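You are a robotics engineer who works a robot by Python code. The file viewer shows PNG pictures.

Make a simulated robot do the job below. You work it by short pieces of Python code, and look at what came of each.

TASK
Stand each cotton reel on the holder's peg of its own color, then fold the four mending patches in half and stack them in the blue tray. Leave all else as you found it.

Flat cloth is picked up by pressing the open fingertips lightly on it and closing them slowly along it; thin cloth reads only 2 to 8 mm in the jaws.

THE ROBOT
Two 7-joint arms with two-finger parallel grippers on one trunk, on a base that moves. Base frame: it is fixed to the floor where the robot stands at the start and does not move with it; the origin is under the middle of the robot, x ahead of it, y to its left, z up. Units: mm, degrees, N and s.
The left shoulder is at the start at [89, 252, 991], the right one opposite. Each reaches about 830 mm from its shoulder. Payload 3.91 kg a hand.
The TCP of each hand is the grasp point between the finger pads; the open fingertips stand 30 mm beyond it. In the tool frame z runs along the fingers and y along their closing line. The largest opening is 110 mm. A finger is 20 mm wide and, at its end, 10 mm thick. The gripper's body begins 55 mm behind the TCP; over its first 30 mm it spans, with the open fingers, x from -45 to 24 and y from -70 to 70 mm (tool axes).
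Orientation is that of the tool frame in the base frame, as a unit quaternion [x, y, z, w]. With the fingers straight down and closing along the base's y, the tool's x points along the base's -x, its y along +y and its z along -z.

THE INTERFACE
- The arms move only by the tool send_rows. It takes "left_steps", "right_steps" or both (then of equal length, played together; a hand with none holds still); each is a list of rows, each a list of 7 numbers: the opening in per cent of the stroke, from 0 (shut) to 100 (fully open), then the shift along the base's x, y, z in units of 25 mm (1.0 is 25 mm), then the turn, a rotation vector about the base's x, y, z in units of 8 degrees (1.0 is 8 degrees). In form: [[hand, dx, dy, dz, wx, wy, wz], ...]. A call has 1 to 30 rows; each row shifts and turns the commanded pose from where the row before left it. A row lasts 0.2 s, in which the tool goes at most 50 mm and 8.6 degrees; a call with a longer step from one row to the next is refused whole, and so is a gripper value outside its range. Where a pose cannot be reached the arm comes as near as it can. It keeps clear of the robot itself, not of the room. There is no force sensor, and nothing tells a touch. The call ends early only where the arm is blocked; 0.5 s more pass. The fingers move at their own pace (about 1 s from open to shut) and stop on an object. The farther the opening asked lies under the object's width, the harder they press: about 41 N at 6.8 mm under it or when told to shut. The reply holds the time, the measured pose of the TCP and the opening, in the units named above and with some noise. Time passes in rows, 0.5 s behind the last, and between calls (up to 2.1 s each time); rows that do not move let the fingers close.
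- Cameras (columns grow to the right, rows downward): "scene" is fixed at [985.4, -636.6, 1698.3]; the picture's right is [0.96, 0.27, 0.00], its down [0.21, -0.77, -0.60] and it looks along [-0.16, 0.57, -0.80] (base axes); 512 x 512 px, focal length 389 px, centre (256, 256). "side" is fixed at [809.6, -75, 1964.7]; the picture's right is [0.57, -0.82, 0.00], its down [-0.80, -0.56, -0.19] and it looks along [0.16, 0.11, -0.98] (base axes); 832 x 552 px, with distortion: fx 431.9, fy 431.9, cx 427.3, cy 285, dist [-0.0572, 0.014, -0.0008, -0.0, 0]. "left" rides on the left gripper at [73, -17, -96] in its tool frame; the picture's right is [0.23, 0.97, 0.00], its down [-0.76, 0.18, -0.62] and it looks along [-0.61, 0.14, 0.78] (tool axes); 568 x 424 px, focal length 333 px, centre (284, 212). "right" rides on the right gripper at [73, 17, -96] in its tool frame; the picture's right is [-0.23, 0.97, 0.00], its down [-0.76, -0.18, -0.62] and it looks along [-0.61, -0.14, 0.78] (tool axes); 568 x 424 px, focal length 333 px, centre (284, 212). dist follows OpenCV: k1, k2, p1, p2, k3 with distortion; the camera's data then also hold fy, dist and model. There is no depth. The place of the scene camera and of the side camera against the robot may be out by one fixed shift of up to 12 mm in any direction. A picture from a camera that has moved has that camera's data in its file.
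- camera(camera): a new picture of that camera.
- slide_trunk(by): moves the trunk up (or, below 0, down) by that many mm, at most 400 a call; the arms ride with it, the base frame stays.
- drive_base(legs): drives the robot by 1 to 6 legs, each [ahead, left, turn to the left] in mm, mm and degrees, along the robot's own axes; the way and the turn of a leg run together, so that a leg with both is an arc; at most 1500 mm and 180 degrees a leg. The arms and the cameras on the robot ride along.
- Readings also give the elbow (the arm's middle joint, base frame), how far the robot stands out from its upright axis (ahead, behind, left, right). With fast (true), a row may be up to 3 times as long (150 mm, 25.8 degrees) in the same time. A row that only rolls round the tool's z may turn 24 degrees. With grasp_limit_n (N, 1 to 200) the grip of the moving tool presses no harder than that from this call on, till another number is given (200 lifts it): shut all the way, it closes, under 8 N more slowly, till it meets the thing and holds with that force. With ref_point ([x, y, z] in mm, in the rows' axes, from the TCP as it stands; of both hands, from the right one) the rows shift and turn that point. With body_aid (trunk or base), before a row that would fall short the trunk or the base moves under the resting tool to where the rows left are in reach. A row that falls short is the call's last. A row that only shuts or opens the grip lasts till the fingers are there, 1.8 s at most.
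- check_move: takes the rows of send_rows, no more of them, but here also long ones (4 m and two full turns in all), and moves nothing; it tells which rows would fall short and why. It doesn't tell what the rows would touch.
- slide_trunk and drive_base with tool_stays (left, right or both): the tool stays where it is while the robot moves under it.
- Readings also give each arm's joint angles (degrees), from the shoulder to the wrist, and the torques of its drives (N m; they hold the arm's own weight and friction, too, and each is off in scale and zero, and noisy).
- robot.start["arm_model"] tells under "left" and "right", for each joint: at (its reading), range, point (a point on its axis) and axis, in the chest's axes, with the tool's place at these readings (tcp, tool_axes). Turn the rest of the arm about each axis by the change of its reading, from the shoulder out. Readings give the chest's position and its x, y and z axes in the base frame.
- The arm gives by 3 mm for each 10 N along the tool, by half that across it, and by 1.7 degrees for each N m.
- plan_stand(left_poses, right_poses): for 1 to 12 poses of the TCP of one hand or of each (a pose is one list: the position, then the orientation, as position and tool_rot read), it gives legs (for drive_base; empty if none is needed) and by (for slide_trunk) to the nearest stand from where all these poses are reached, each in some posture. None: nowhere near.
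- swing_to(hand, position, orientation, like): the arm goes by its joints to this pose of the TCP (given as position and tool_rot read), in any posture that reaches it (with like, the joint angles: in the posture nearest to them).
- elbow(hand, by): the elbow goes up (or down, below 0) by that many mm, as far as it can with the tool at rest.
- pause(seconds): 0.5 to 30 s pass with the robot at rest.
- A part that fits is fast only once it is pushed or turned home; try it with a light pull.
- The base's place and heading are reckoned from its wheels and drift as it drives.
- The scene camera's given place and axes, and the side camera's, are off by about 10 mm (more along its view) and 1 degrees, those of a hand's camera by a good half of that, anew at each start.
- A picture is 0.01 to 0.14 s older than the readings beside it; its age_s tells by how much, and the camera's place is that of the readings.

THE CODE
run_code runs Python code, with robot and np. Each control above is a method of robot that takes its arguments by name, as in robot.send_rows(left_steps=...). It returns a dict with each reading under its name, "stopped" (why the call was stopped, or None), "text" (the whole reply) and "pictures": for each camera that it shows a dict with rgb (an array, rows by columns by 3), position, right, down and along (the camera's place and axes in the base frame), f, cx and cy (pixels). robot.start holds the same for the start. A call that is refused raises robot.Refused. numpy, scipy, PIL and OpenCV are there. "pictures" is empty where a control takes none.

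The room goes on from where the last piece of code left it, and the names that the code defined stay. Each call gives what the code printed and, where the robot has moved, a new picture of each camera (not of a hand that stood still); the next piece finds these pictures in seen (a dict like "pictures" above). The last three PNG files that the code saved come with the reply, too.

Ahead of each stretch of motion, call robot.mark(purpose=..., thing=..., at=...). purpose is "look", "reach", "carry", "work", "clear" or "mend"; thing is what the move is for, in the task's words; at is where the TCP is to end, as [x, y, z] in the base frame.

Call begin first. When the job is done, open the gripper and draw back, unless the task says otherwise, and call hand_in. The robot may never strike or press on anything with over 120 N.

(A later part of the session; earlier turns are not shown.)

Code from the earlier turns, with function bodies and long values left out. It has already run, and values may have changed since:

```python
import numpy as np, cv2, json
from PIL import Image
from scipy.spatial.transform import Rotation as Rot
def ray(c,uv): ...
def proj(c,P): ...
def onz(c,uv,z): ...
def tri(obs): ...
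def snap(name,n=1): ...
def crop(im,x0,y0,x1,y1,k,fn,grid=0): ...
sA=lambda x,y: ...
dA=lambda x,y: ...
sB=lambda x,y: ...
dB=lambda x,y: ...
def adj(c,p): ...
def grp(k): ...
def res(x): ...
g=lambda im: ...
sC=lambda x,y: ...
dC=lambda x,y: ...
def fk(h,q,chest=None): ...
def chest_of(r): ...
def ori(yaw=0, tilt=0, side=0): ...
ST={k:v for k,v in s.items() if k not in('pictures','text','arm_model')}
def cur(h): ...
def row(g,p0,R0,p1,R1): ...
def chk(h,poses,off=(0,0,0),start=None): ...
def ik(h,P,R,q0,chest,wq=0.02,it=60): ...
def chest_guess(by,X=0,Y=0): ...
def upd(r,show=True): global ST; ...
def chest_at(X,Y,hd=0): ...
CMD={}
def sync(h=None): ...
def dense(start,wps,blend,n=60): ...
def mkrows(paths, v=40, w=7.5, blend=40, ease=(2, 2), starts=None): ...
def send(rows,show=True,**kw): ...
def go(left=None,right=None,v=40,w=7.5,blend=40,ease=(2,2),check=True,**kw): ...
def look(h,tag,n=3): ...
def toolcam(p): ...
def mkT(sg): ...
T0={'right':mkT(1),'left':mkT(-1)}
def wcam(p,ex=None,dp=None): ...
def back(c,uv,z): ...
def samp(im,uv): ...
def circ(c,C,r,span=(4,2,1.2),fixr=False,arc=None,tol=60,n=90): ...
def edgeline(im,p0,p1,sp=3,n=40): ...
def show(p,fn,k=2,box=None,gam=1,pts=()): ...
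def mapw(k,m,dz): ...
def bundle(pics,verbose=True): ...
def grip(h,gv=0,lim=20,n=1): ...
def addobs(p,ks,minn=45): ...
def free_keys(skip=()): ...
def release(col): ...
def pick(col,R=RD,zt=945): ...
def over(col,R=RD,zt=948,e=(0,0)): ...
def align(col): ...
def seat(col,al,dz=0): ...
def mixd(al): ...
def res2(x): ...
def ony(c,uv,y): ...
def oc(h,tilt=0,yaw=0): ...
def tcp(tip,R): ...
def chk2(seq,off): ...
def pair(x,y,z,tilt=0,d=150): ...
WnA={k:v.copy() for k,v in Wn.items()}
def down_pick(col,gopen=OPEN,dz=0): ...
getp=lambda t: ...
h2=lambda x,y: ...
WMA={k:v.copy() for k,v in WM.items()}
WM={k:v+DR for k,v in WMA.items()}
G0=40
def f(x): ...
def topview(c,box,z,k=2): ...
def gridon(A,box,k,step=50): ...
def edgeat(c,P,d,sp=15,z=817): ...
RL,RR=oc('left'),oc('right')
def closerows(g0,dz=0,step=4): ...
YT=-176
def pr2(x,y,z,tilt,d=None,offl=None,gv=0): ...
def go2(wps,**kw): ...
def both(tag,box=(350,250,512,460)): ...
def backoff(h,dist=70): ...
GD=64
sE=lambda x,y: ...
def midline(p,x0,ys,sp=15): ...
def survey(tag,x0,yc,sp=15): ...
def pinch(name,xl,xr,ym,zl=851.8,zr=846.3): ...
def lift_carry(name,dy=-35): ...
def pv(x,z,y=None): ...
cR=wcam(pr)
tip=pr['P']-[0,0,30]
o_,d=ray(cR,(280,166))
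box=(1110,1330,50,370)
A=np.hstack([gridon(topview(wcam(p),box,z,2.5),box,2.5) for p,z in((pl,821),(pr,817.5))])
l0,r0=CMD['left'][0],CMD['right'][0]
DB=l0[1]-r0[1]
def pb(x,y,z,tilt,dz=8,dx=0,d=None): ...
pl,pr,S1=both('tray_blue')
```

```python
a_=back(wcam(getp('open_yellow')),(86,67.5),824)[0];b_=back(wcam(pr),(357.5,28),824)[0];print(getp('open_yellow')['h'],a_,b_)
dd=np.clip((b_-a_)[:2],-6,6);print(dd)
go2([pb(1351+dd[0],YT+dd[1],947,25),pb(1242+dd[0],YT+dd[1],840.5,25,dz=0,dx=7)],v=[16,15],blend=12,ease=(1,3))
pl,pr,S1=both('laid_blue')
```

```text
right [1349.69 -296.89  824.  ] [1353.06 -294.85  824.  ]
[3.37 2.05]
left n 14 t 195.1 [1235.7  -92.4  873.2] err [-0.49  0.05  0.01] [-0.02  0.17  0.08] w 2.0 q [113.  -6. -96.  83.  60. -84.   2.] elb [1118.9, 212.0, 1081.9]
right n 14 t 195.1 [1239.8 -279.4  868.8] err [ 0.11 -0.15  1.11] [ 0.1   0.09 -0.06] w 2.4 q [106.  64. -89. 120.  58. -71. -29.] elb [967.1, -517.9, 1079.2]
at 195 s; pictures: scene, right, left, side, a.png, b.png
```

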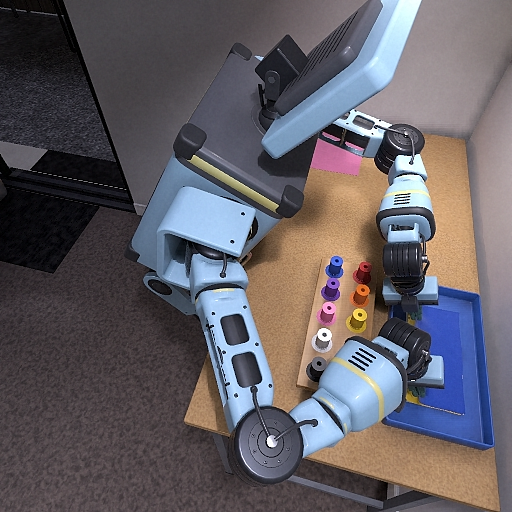

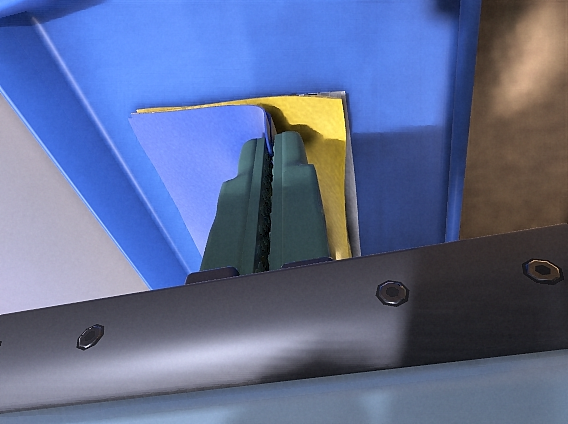

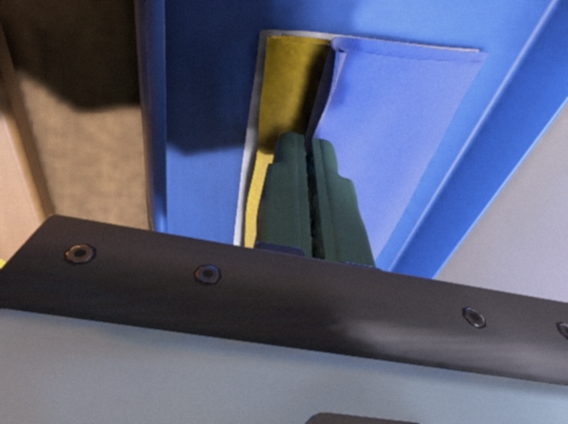

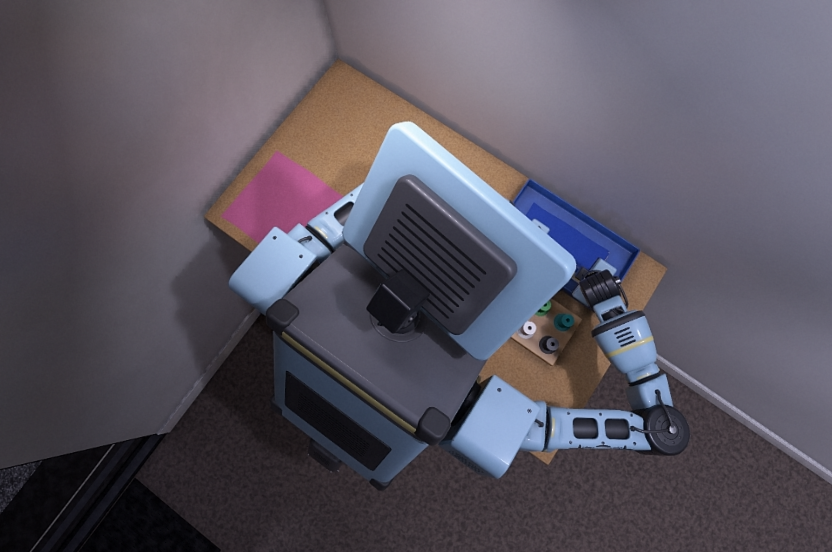

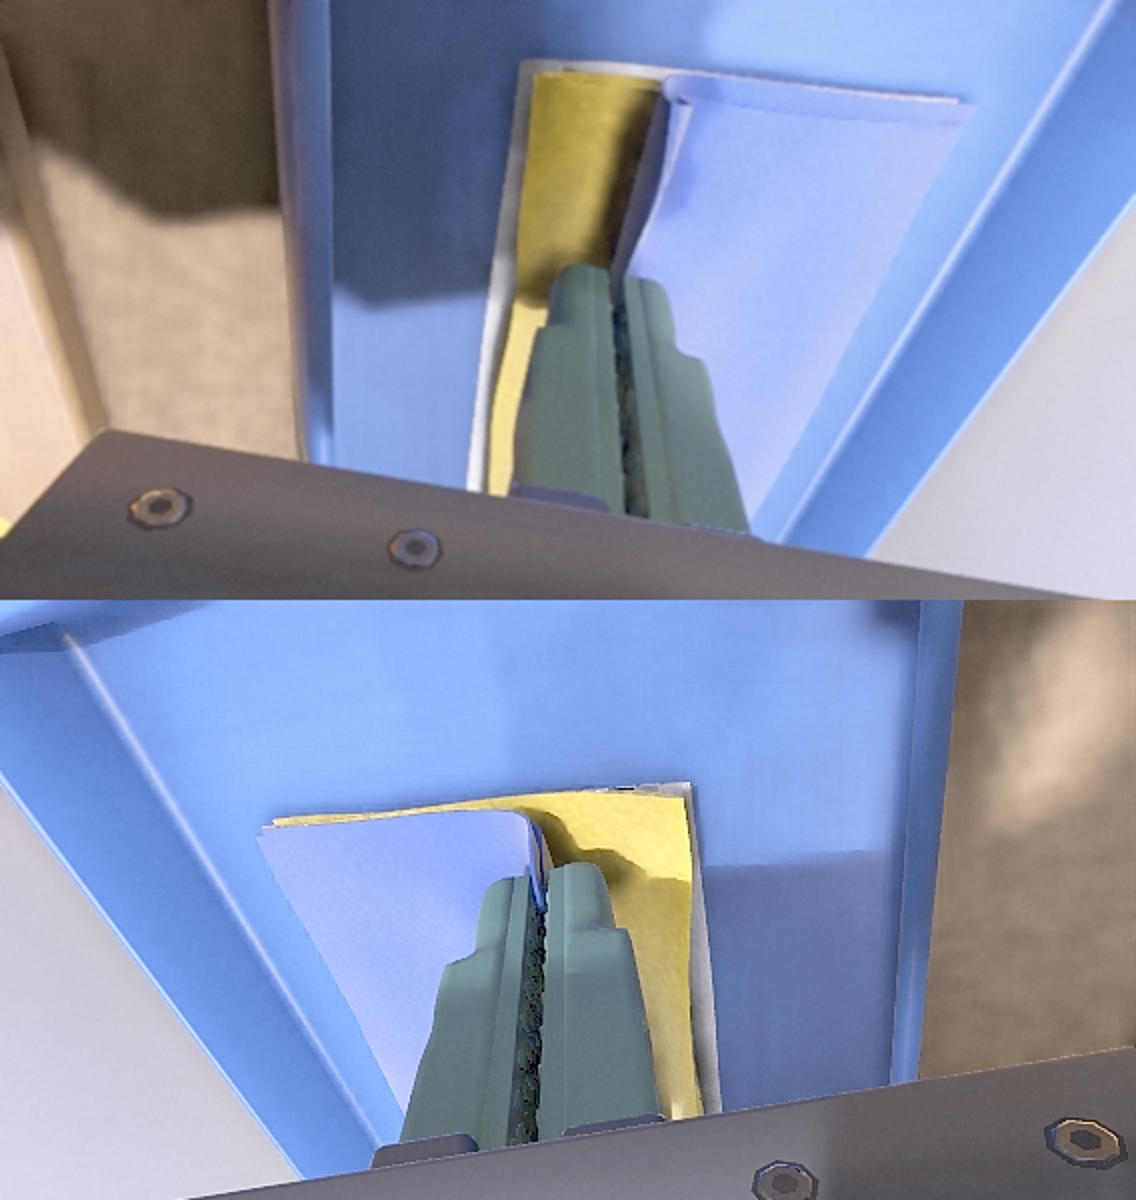

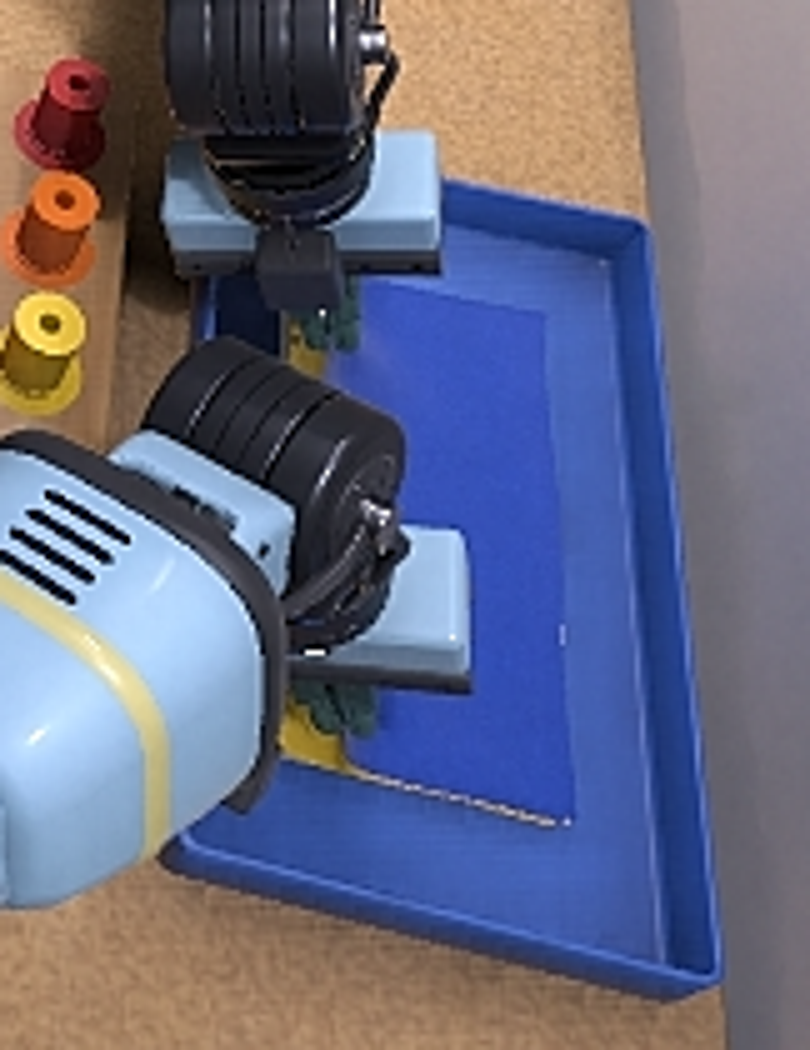

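```python
robot.mark(purpose='clear',thing='blue mending patch',at=[1200,YT-104,945])
send({'left':[[0,0,0,2/25,0,0,0],[24,0,0,1/25,0,0,0]],'right':[[0,0,0,3/25,0,0,0],[26,0,0,1.5/25,0,0,0]]})
pl,pr,S1=both('open_blue')
DR2=np.array([1.5,1.5,0])
cpk=np.mean([WM['pink_'+k] for k in('nl','nr','fl','fr')],0)+DR2;print(cpk,WM['pink_fr']+DR2,ST['chest position'])
ch=chest_of(ST)
for P,yaw in[((1020,440),-45),((1010,450),-45),((1025,432),-45)]:
    q,e,pts=ik('left',np.array([*P,853.]),ori(yaw),[105,66,-88,125,79,-85,0],ch);print(P,q.round(),round(e,1),pts[3].round())
```

```text
left n 2 t 196.1 [1235.4  -92.3  877. ] err [-0.79  0.15  0.81] [-0.02  0.17  0.08] w 25.8 q [114.  -6. -96.  83.  61. -84.   2.] elb [1119.1, 212.1, 1084.0]
right n 2 t 196.1 [1239.6 -279.1  873. ] err [-0.09  0.15  0.81] [ 0.1   0.09 -0.06] w 28.6 q [106.  65. -88. 120.  59. -71. -29.] elb [967.1, -518.0, 1080.0]
[930.29 528.16 816.33] [1054.79  404.12  816.33] [777.0, 20.0, 1125.3]
(1020, 440) [101.  98. -90. 137.  79. -76.  -6.] 0.0 [ 772.  606. 1121.]
(1010, 450) [101. 101. -90. 137.  79. -75.  -8.] 0.0 [ 756.  604. 1126.]
(1025, 432) [101.  96. -90. 137.  79. -77.  -4.] 0.1 [ 781.  606. 1118.]
at 196 s; pictures: scene, right, left, side, a.png, b.png
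```

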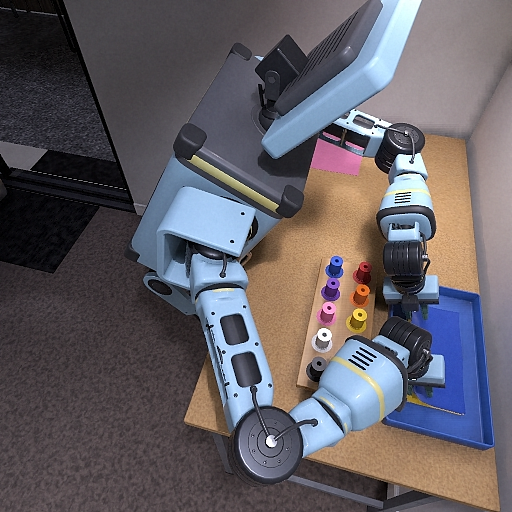

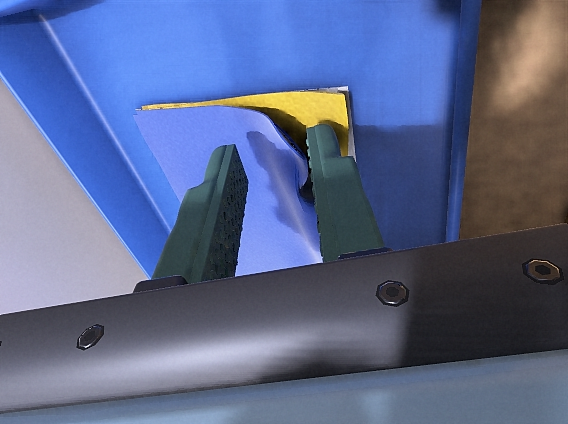

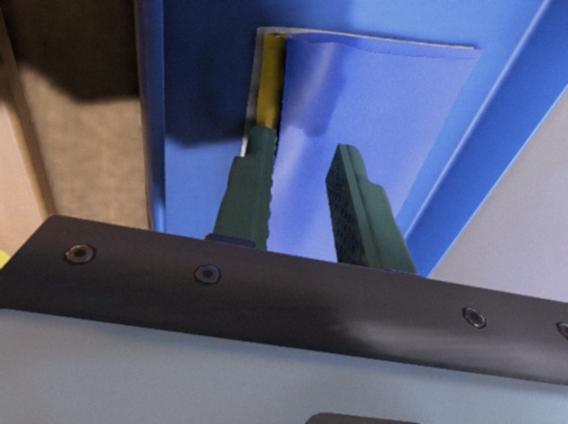

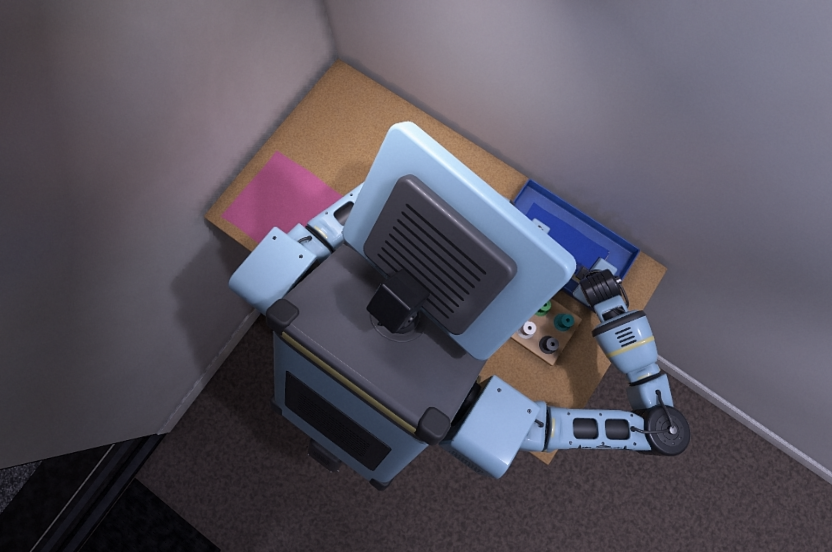

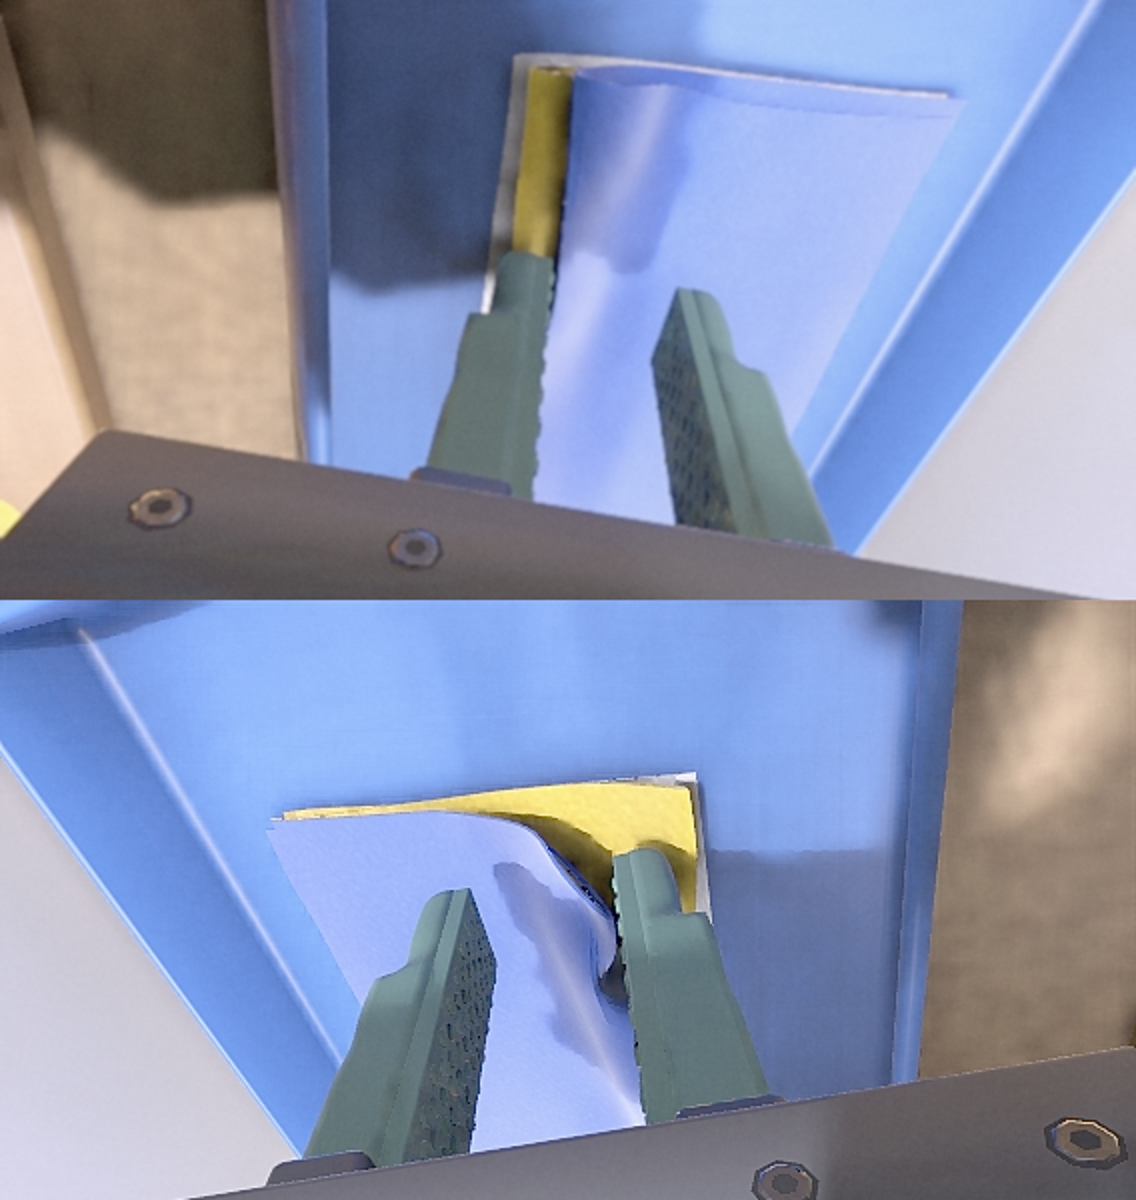

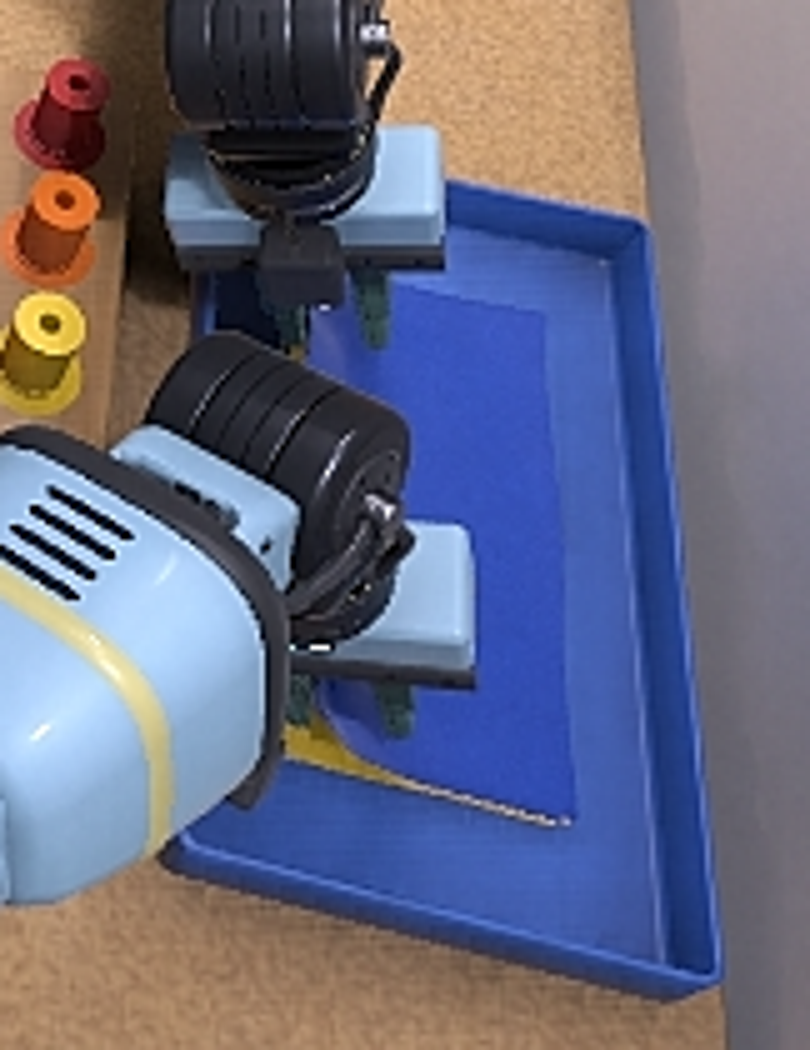

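```python
pr=look('right','curl',8);crop((255*(pr['rgb']/255.)**1.3).astype(np.uint8),210,80,370,250,7,'a.png')
S1=snap('scene',10);crop(g(S1['rgb']),395,370,450,420,18,'b.png')
D1=snap('side',6);crop(g(D1['rgb']),560,240,630,310,12,'c.png')
```

```text
at 196 s; pictures: a.png, b.png, c.png
```

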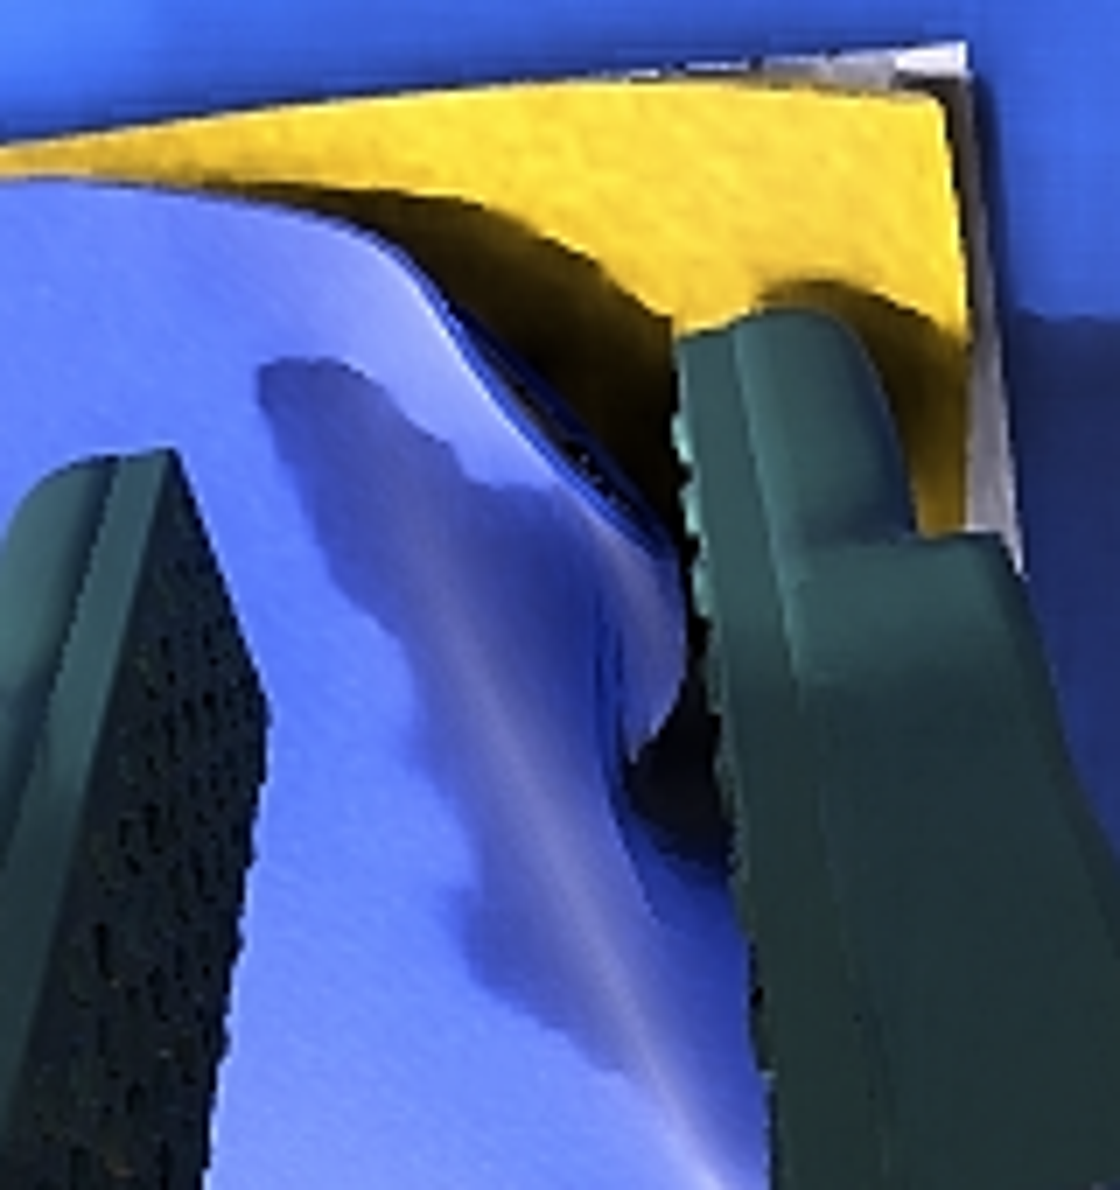

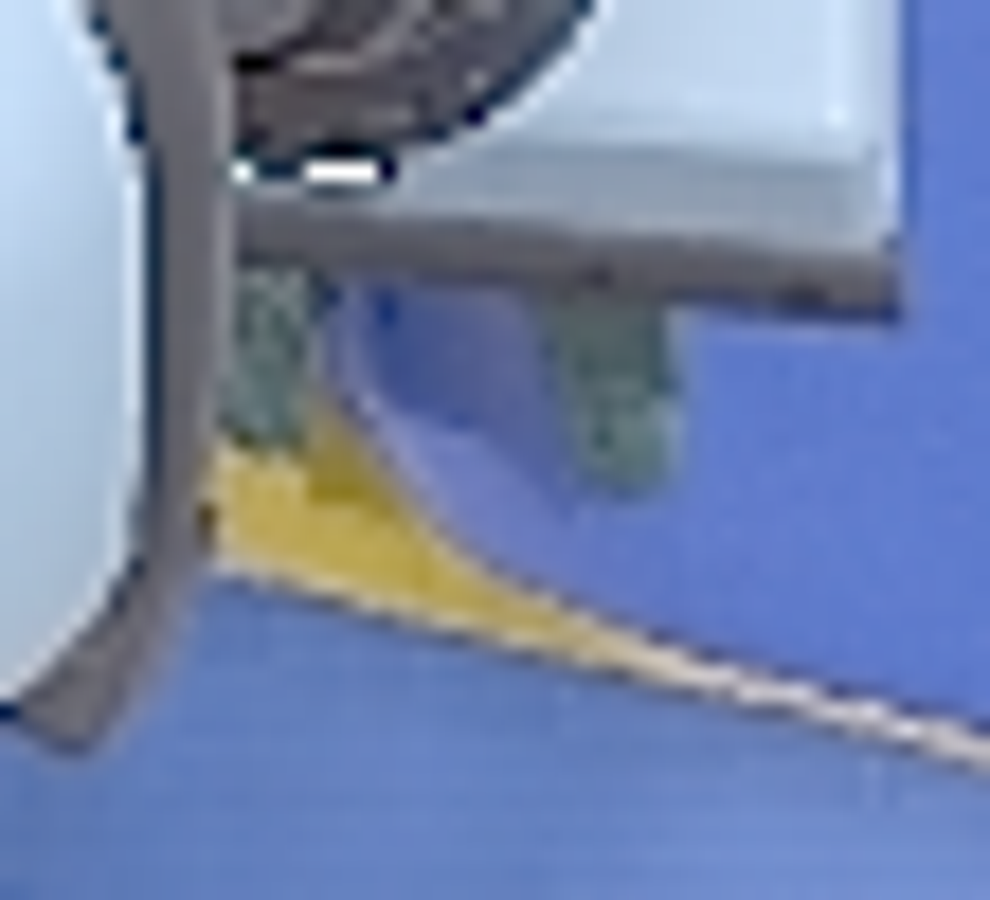

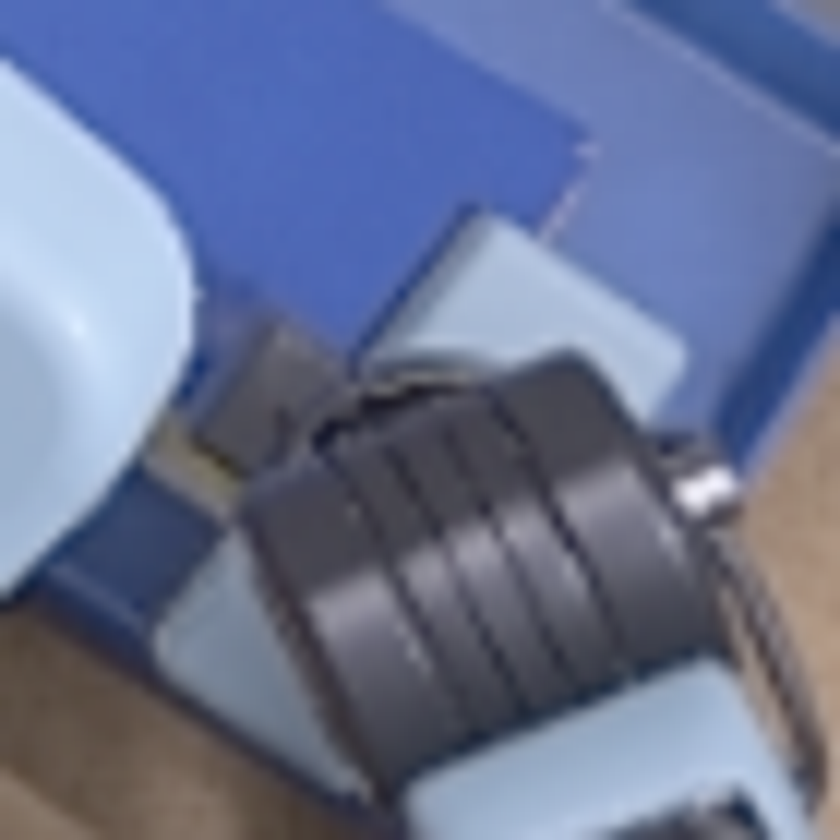

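```python
robot.mark(purpose='work',thing='blue mending patch',at=[1216,-292,875])
p0,R0=CMD['right']
go(right=[(p0+[-24,-12,1],R0,26)],v=8,ease=(1,1))
pr=look('right','curl2',6);crop((255*(pr['rgb']/255.)**1.2).astype(np.uint8),150,60,370,260,5,'a.png')
S1=snap('scene',8);crop(g(S1['rgb']),385,360,450,425,14,'b.png')
```

```text
right n 5 t 197.5 [1215.4 -291.   873.4] err [-0.29  0.25  0.21] [ 0.16 -0.    0.04] w 28.6 q [105.  69. -88. 125.  58. -71. -28.] elb [944.1, -530.0, 1083.1]
at 198 s; pictures: scene, right, side, a.png, b.png
```

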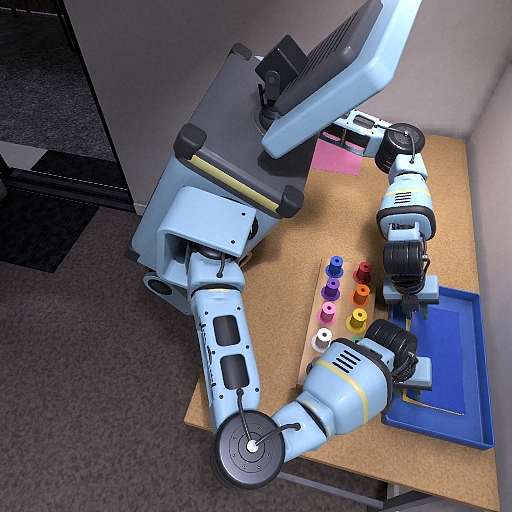

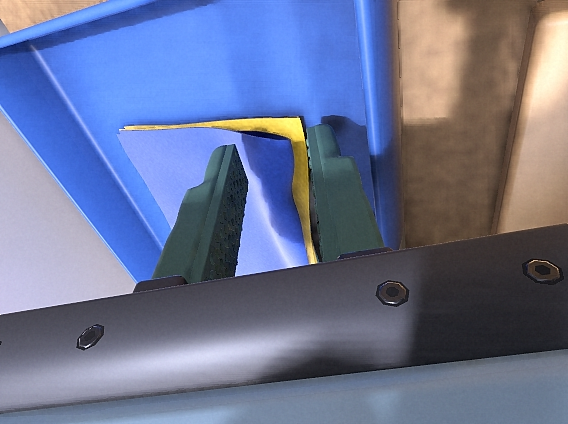

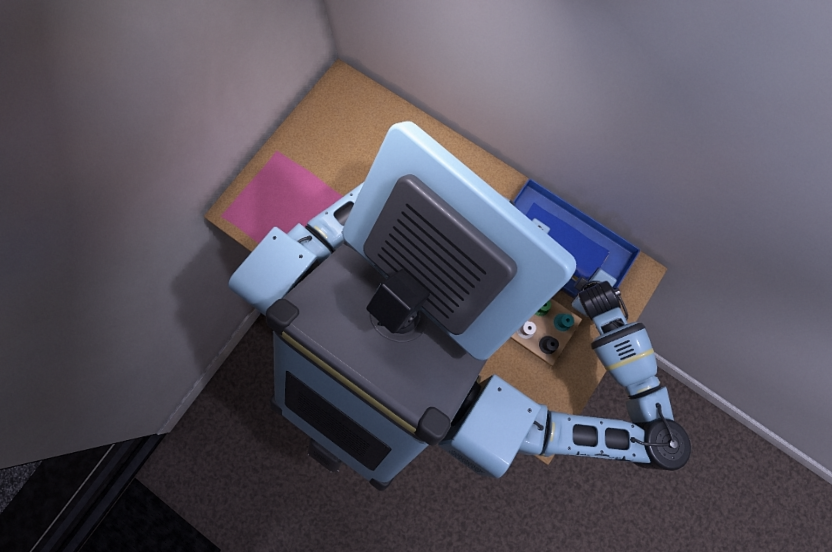

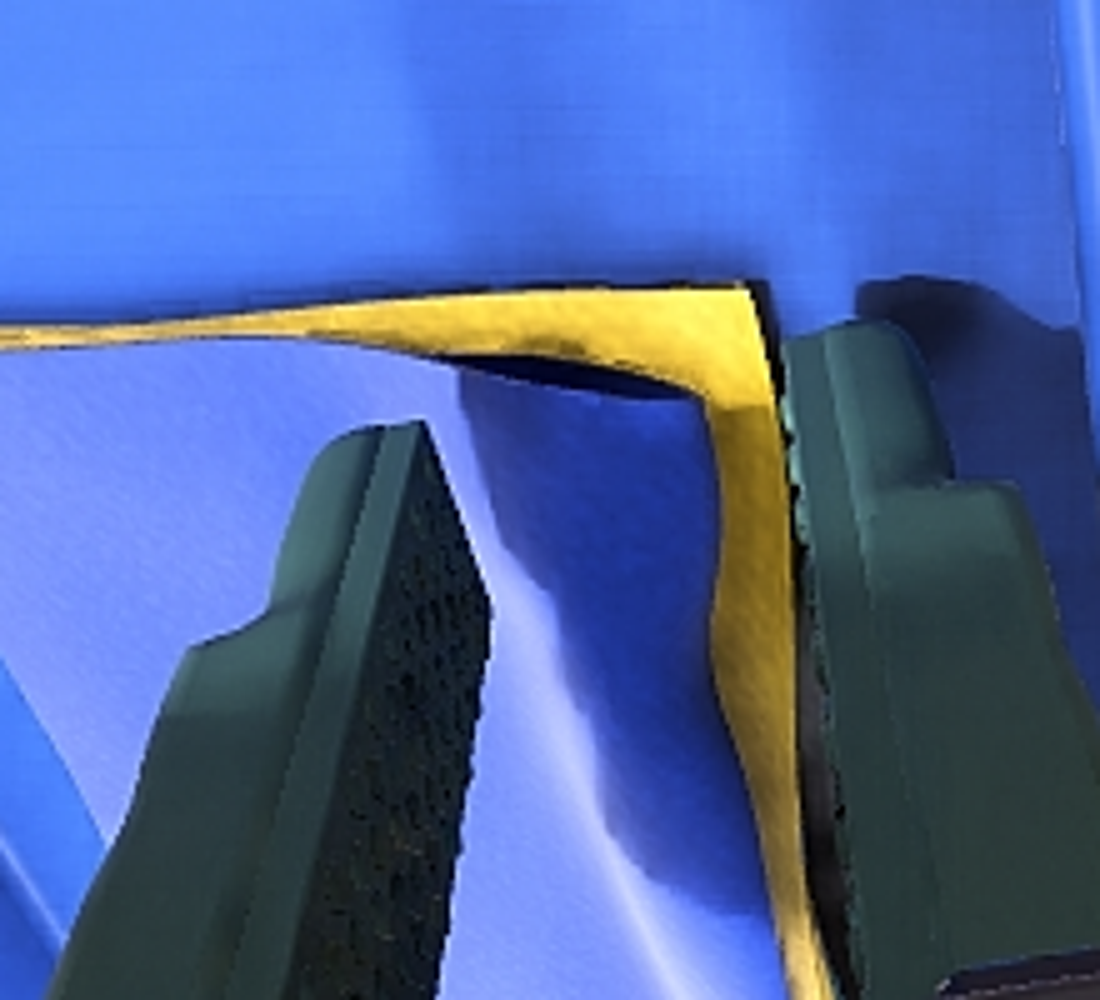

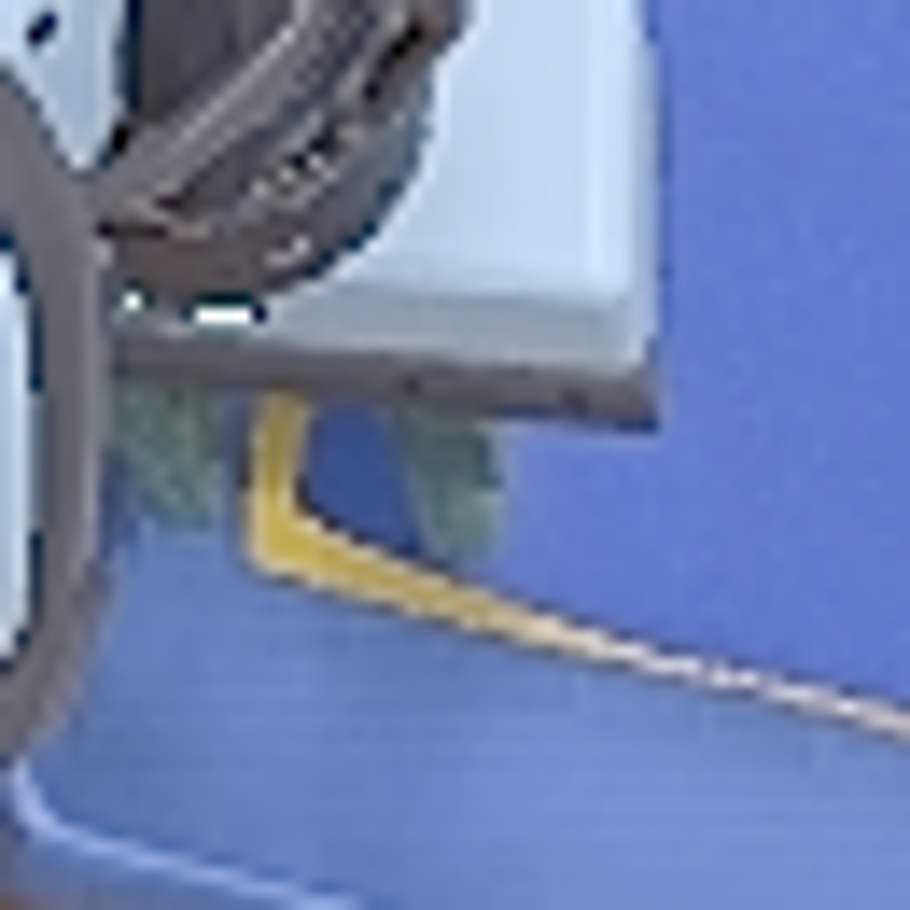

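```python
robot.mark(purpose='reach',thing='pink mending patch',at=[934,432,852])
l1,r1=backoff('left',90),backoff('right',90);RLt,RRt=CMD['left'][1],CMD['right'][1]
go(left=[(l1,RLt,24),([1160,250,950],RL,GD),([1150,340,925],RL,GD)],right=[(r1,RRt,26),([1170,-100,965],RR,G0),([1150,-45,960],RR,G0)],v=[25,45,40],blend=[30,40])
r=upd(robot.drive_base(legs=[[-216,-13,0]]));sync()
pl=look('left','pre_pink',3);S1=snap('scene',4);crop(S1['rgb'],350,250,512,460,5,'b.png')
D1=snap('side',4);crop(g(D1['rgb']),430,160,660,380,5,'c.png')
```

```text
left n 16 t 201.2 [1149.6  340.7  924.7] err [-0.4  0.7 -0.3] [-0.24 -0.24 -0.  ] w 70.0 q [113.  68. -83. 122.  89. -92. -36.] elb [941.9, 570.2, 1102.9]
right n 16 t 201.2 [1150.6  -45.2  960.6] err [ 0.6 -0.2  0.6] [ 0.   -0.32  0.32] w 44.5 q [118.  26. -83. 114.  92. -96.  -2.] elb [1110.0, -348.9, 1115.0]
stopped None t 202.7 base [507.0, 4.6, 0.7] out [480.0, 300.0, 620.0, 430.0] chest [555.7, 4.9, 1125.1]
  left [927.6, 326.1, 926.4] [0.706, 0.708, 0.002, 0.004] w 70.0 q [112.6, 67.7, -83.1, 122.1, 88.7, -92.1, -36.4] elb [722.0, 555.7, 1103.0]
  right [929.5, -59.4, 961.8] [0.71, -0.705, 0.001, -0.001] w 44.5 q [117.8, 26.2, -82.8, 113.7, 92.0, -96.6, -2.1] elb [893.1, -362.9, 1115.0]
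at 203 s; pictures: scene, right, left, side, b.png, c.png
```

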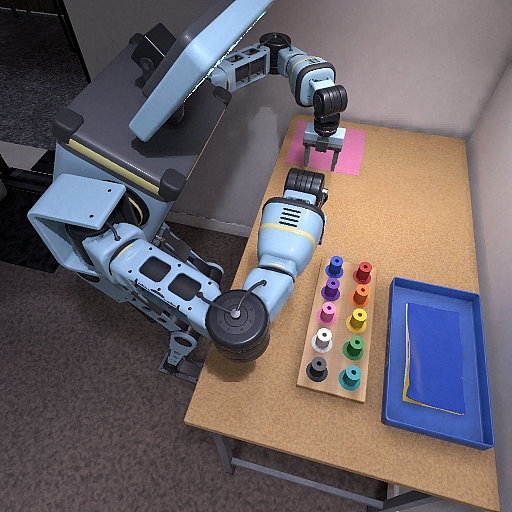

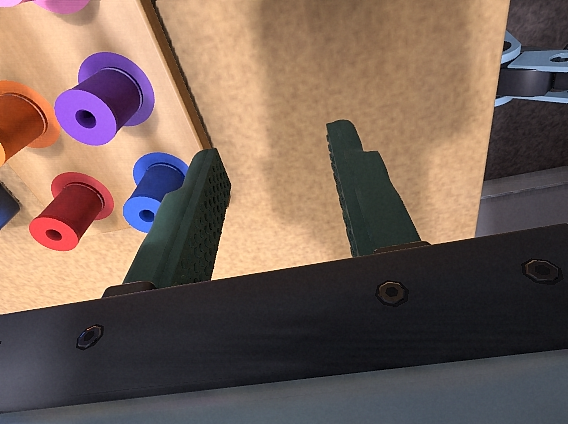

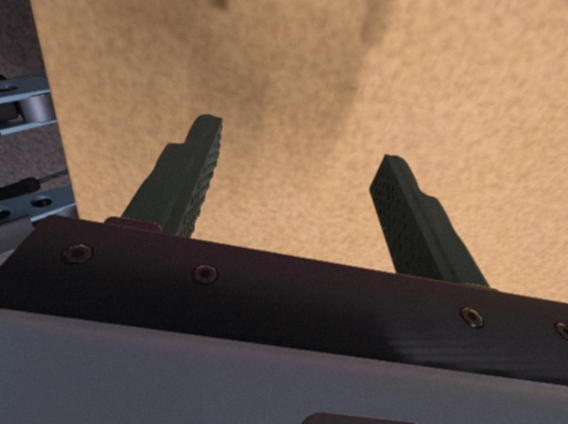

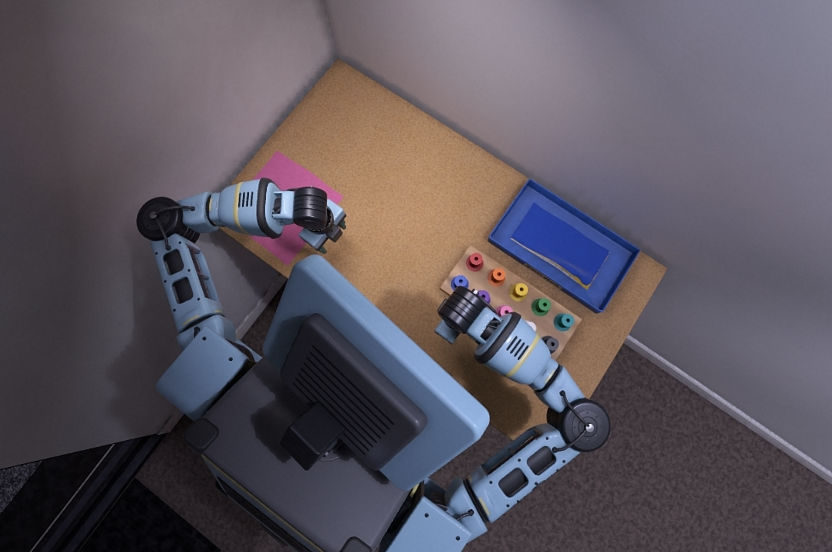

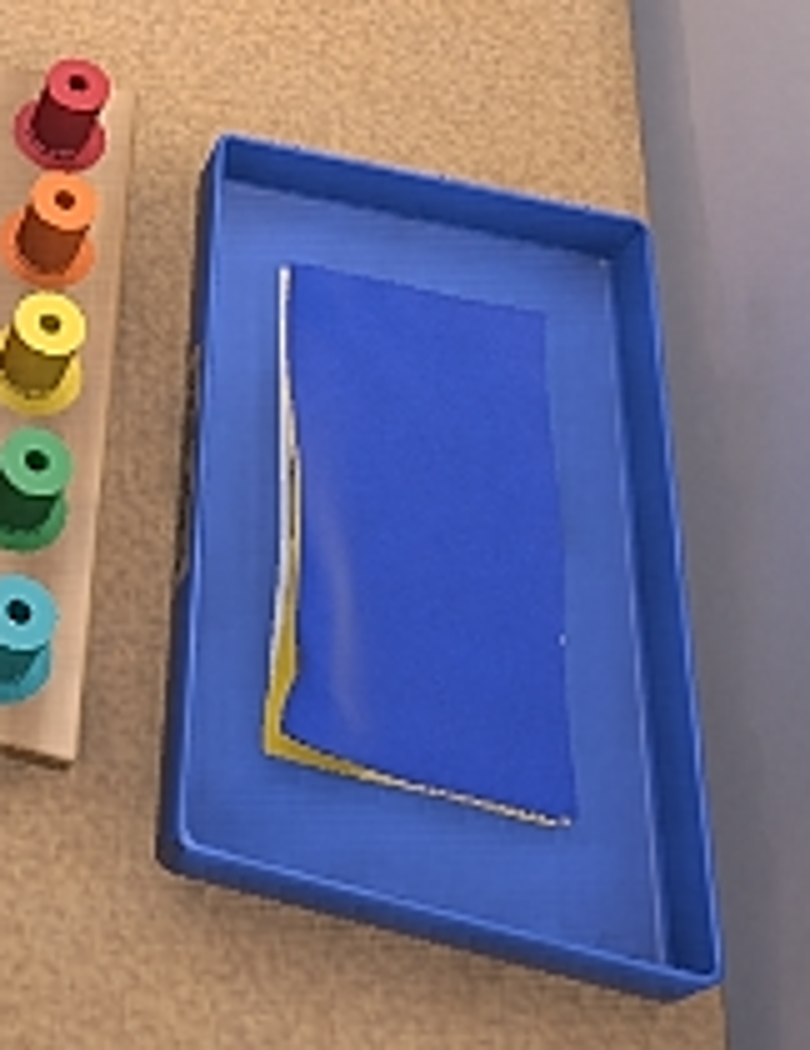

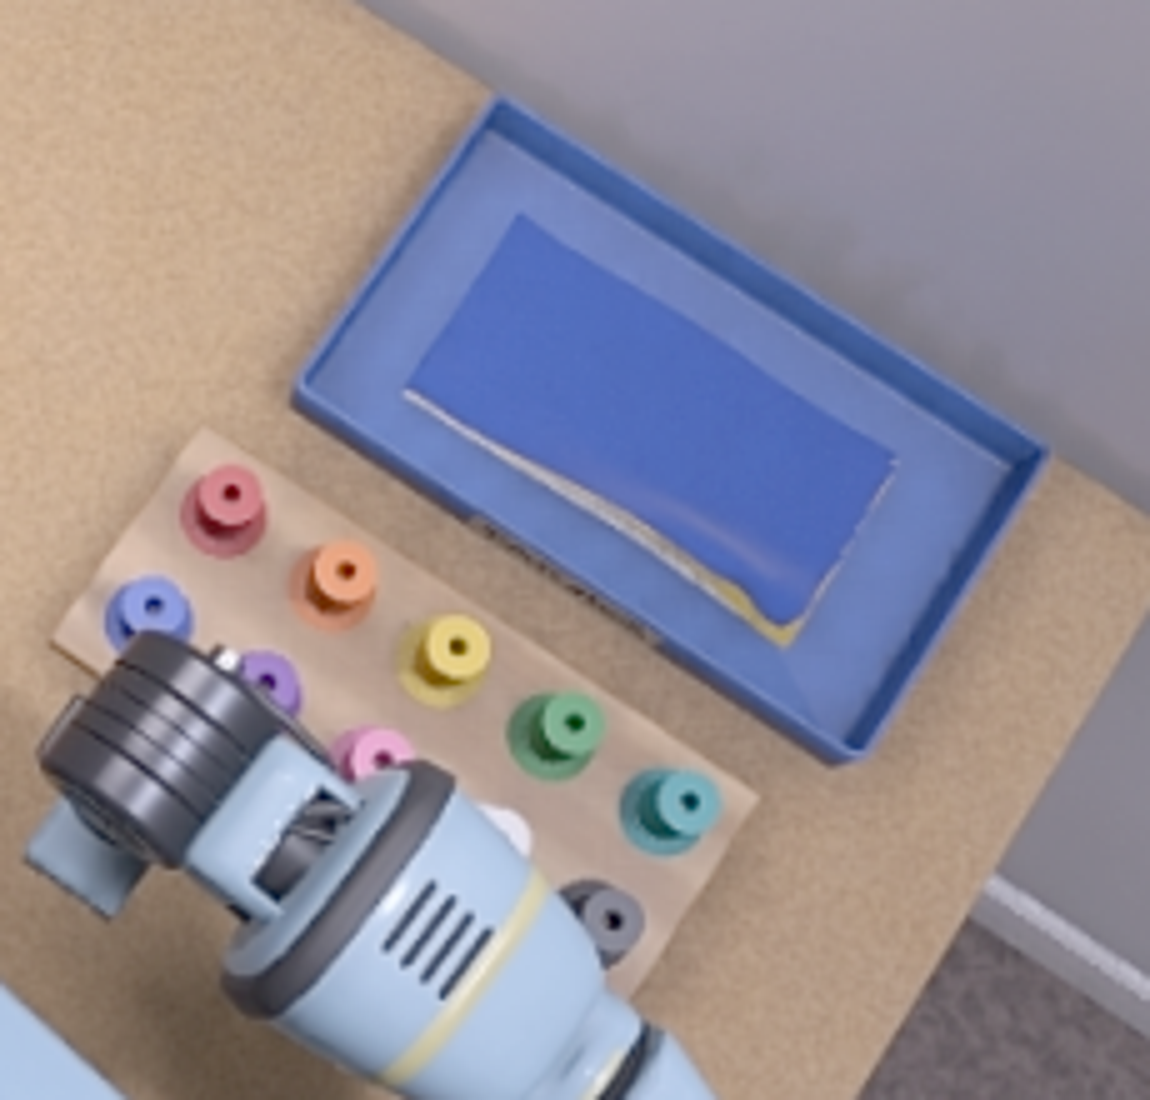

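```python
pr=look('right','pre_pink',3);c=wcam(pr);ds=[]
for k in('purple','red'):
    o=circ(c,WnA['p_'+k]+[0,0,44],16.1,span=(8,3,1.2));ds.append(o['C']-WnA['p_'+k]);print(k,ds[-1],o['r'],o['n'])
DR3=np.r_[np.mean(ds,0)[:2],0]
cpk=np.mean([WMA['pink_'+k] for k in('nl','nr','fl','fr')],0)+DR3;ye=WMA['pink_fr'][1]+.7+DR3[1];print(cpk,ye)
xl=cpk[0]+4;yp=ye+28
q,e,pts=ik('left',np.array([xl,yp,853.]),RL,ST['left_joint angles'],chest_of(ST));print('elbow',pts[3])
assert pts[3][1]<595
go(left=[([xl,yp,900],RL,GD),([xl,yp,862],RL,GD),([xl,yp,851.3],RL,GD)],v=[35,22,7],blend=[25,0],ease=(2,1))
pl=look('left','press_pink',2);print(ST['stands out'])
```

```text
purple [ 0.01  5.   44.  ] 16.053681499117186 81
red [ 0.26  6.67 44.  ] 16.09883261315326 75
[931.42 533.2  816.33] 409.86035710795073
elbow [ 664.52  576.84 1093.47]
left n 8 t 204.5 [938.1 439.  853.8] err [2.68 1.14 2.5 ] [ 0.08 -0.08  0.08] w 70.0 q [103.  78. -84. 110.  83. -82. -57.] elb [665.9, 577.1, 1091.1]
[490.0, 300.0, 640.0, 430.0]
at 204 s; pictures: scene, left, side
```

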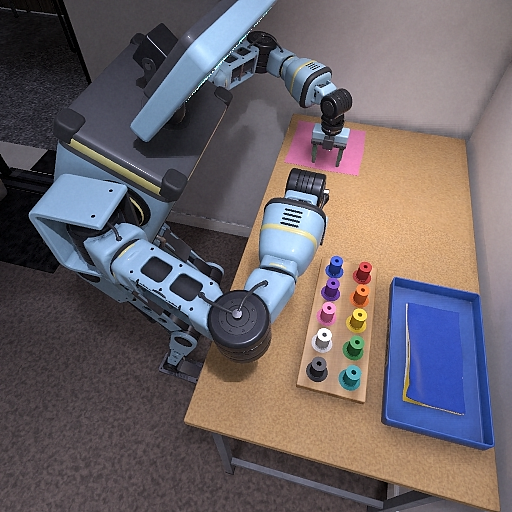

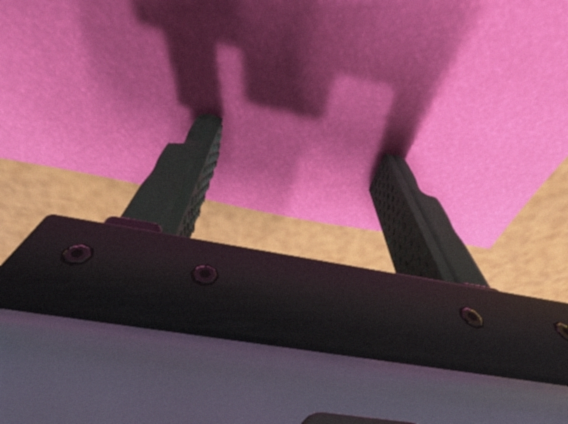

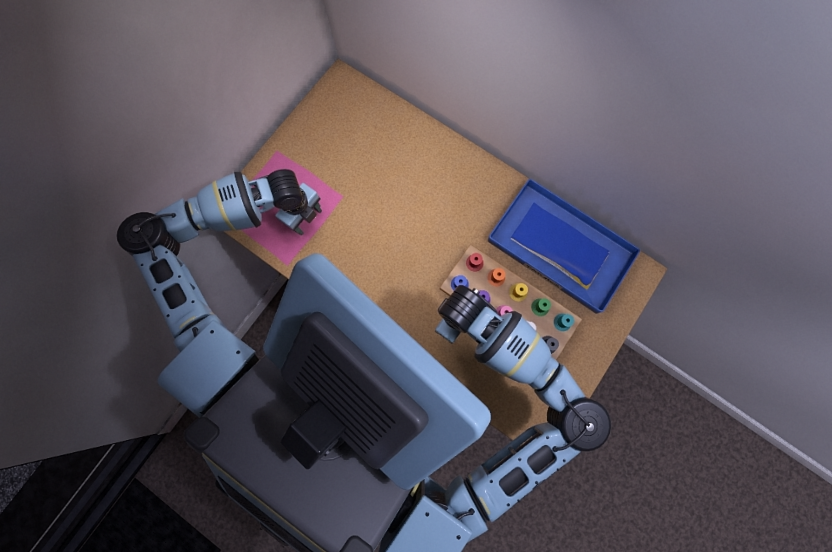

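```python
def fresh(h):
    p=snap(h,1);Tm=np.stack([T0[h][k] for k in('right','down','along')],1);Wm=np.stack([p[k] for k in('right','down','along')],1)
    R=Rot.from_matrix(Wm@Tm.T);return p['position']-R.apply(T0[h]['position']),R
for h in('left','right'):
    P_,R_=fresh(h);print(h,P_,CMD[h][0],np.degrees((R_*CMD[h][1].inv()).as_rotvec()))
CMD['left']=(np.array([938.1,439.0,849.9]),cur('left')[1])
P_,R_=fresh('right');CMD['right']=(np.array([P_[0],P_[1],960.8]),R_)
robot.mark(purpose='carry',thing='pink mending patch',at=[937,128,852])
go(left=[([938,434,851.3],RL,GD),([937,128,851.0],RL,GD)],v=20,blend=3,ease=(3,3))
pl=look('left','slid_pink',2)
```

```text
left [937.68 438.82 853.84] [935.42 437.86 851.3 ] [ 0.08 -0.13 -0.03]
right [931.83 -58.5  960.92] [929.5 -59.4 961.8] [-0.07  0.13  0.01]
left n 19 t 208.6 [936.6 129.3 853.2] err [-0.4  1.3  2.2] [ 0.16 -0.   -0.  ] w 70.0 q [106.  35. -88. 115.  78. -90. -10.] elb [853.9, 426.1, 1052.0]
at 209 s; pictures: scene, left, side
```

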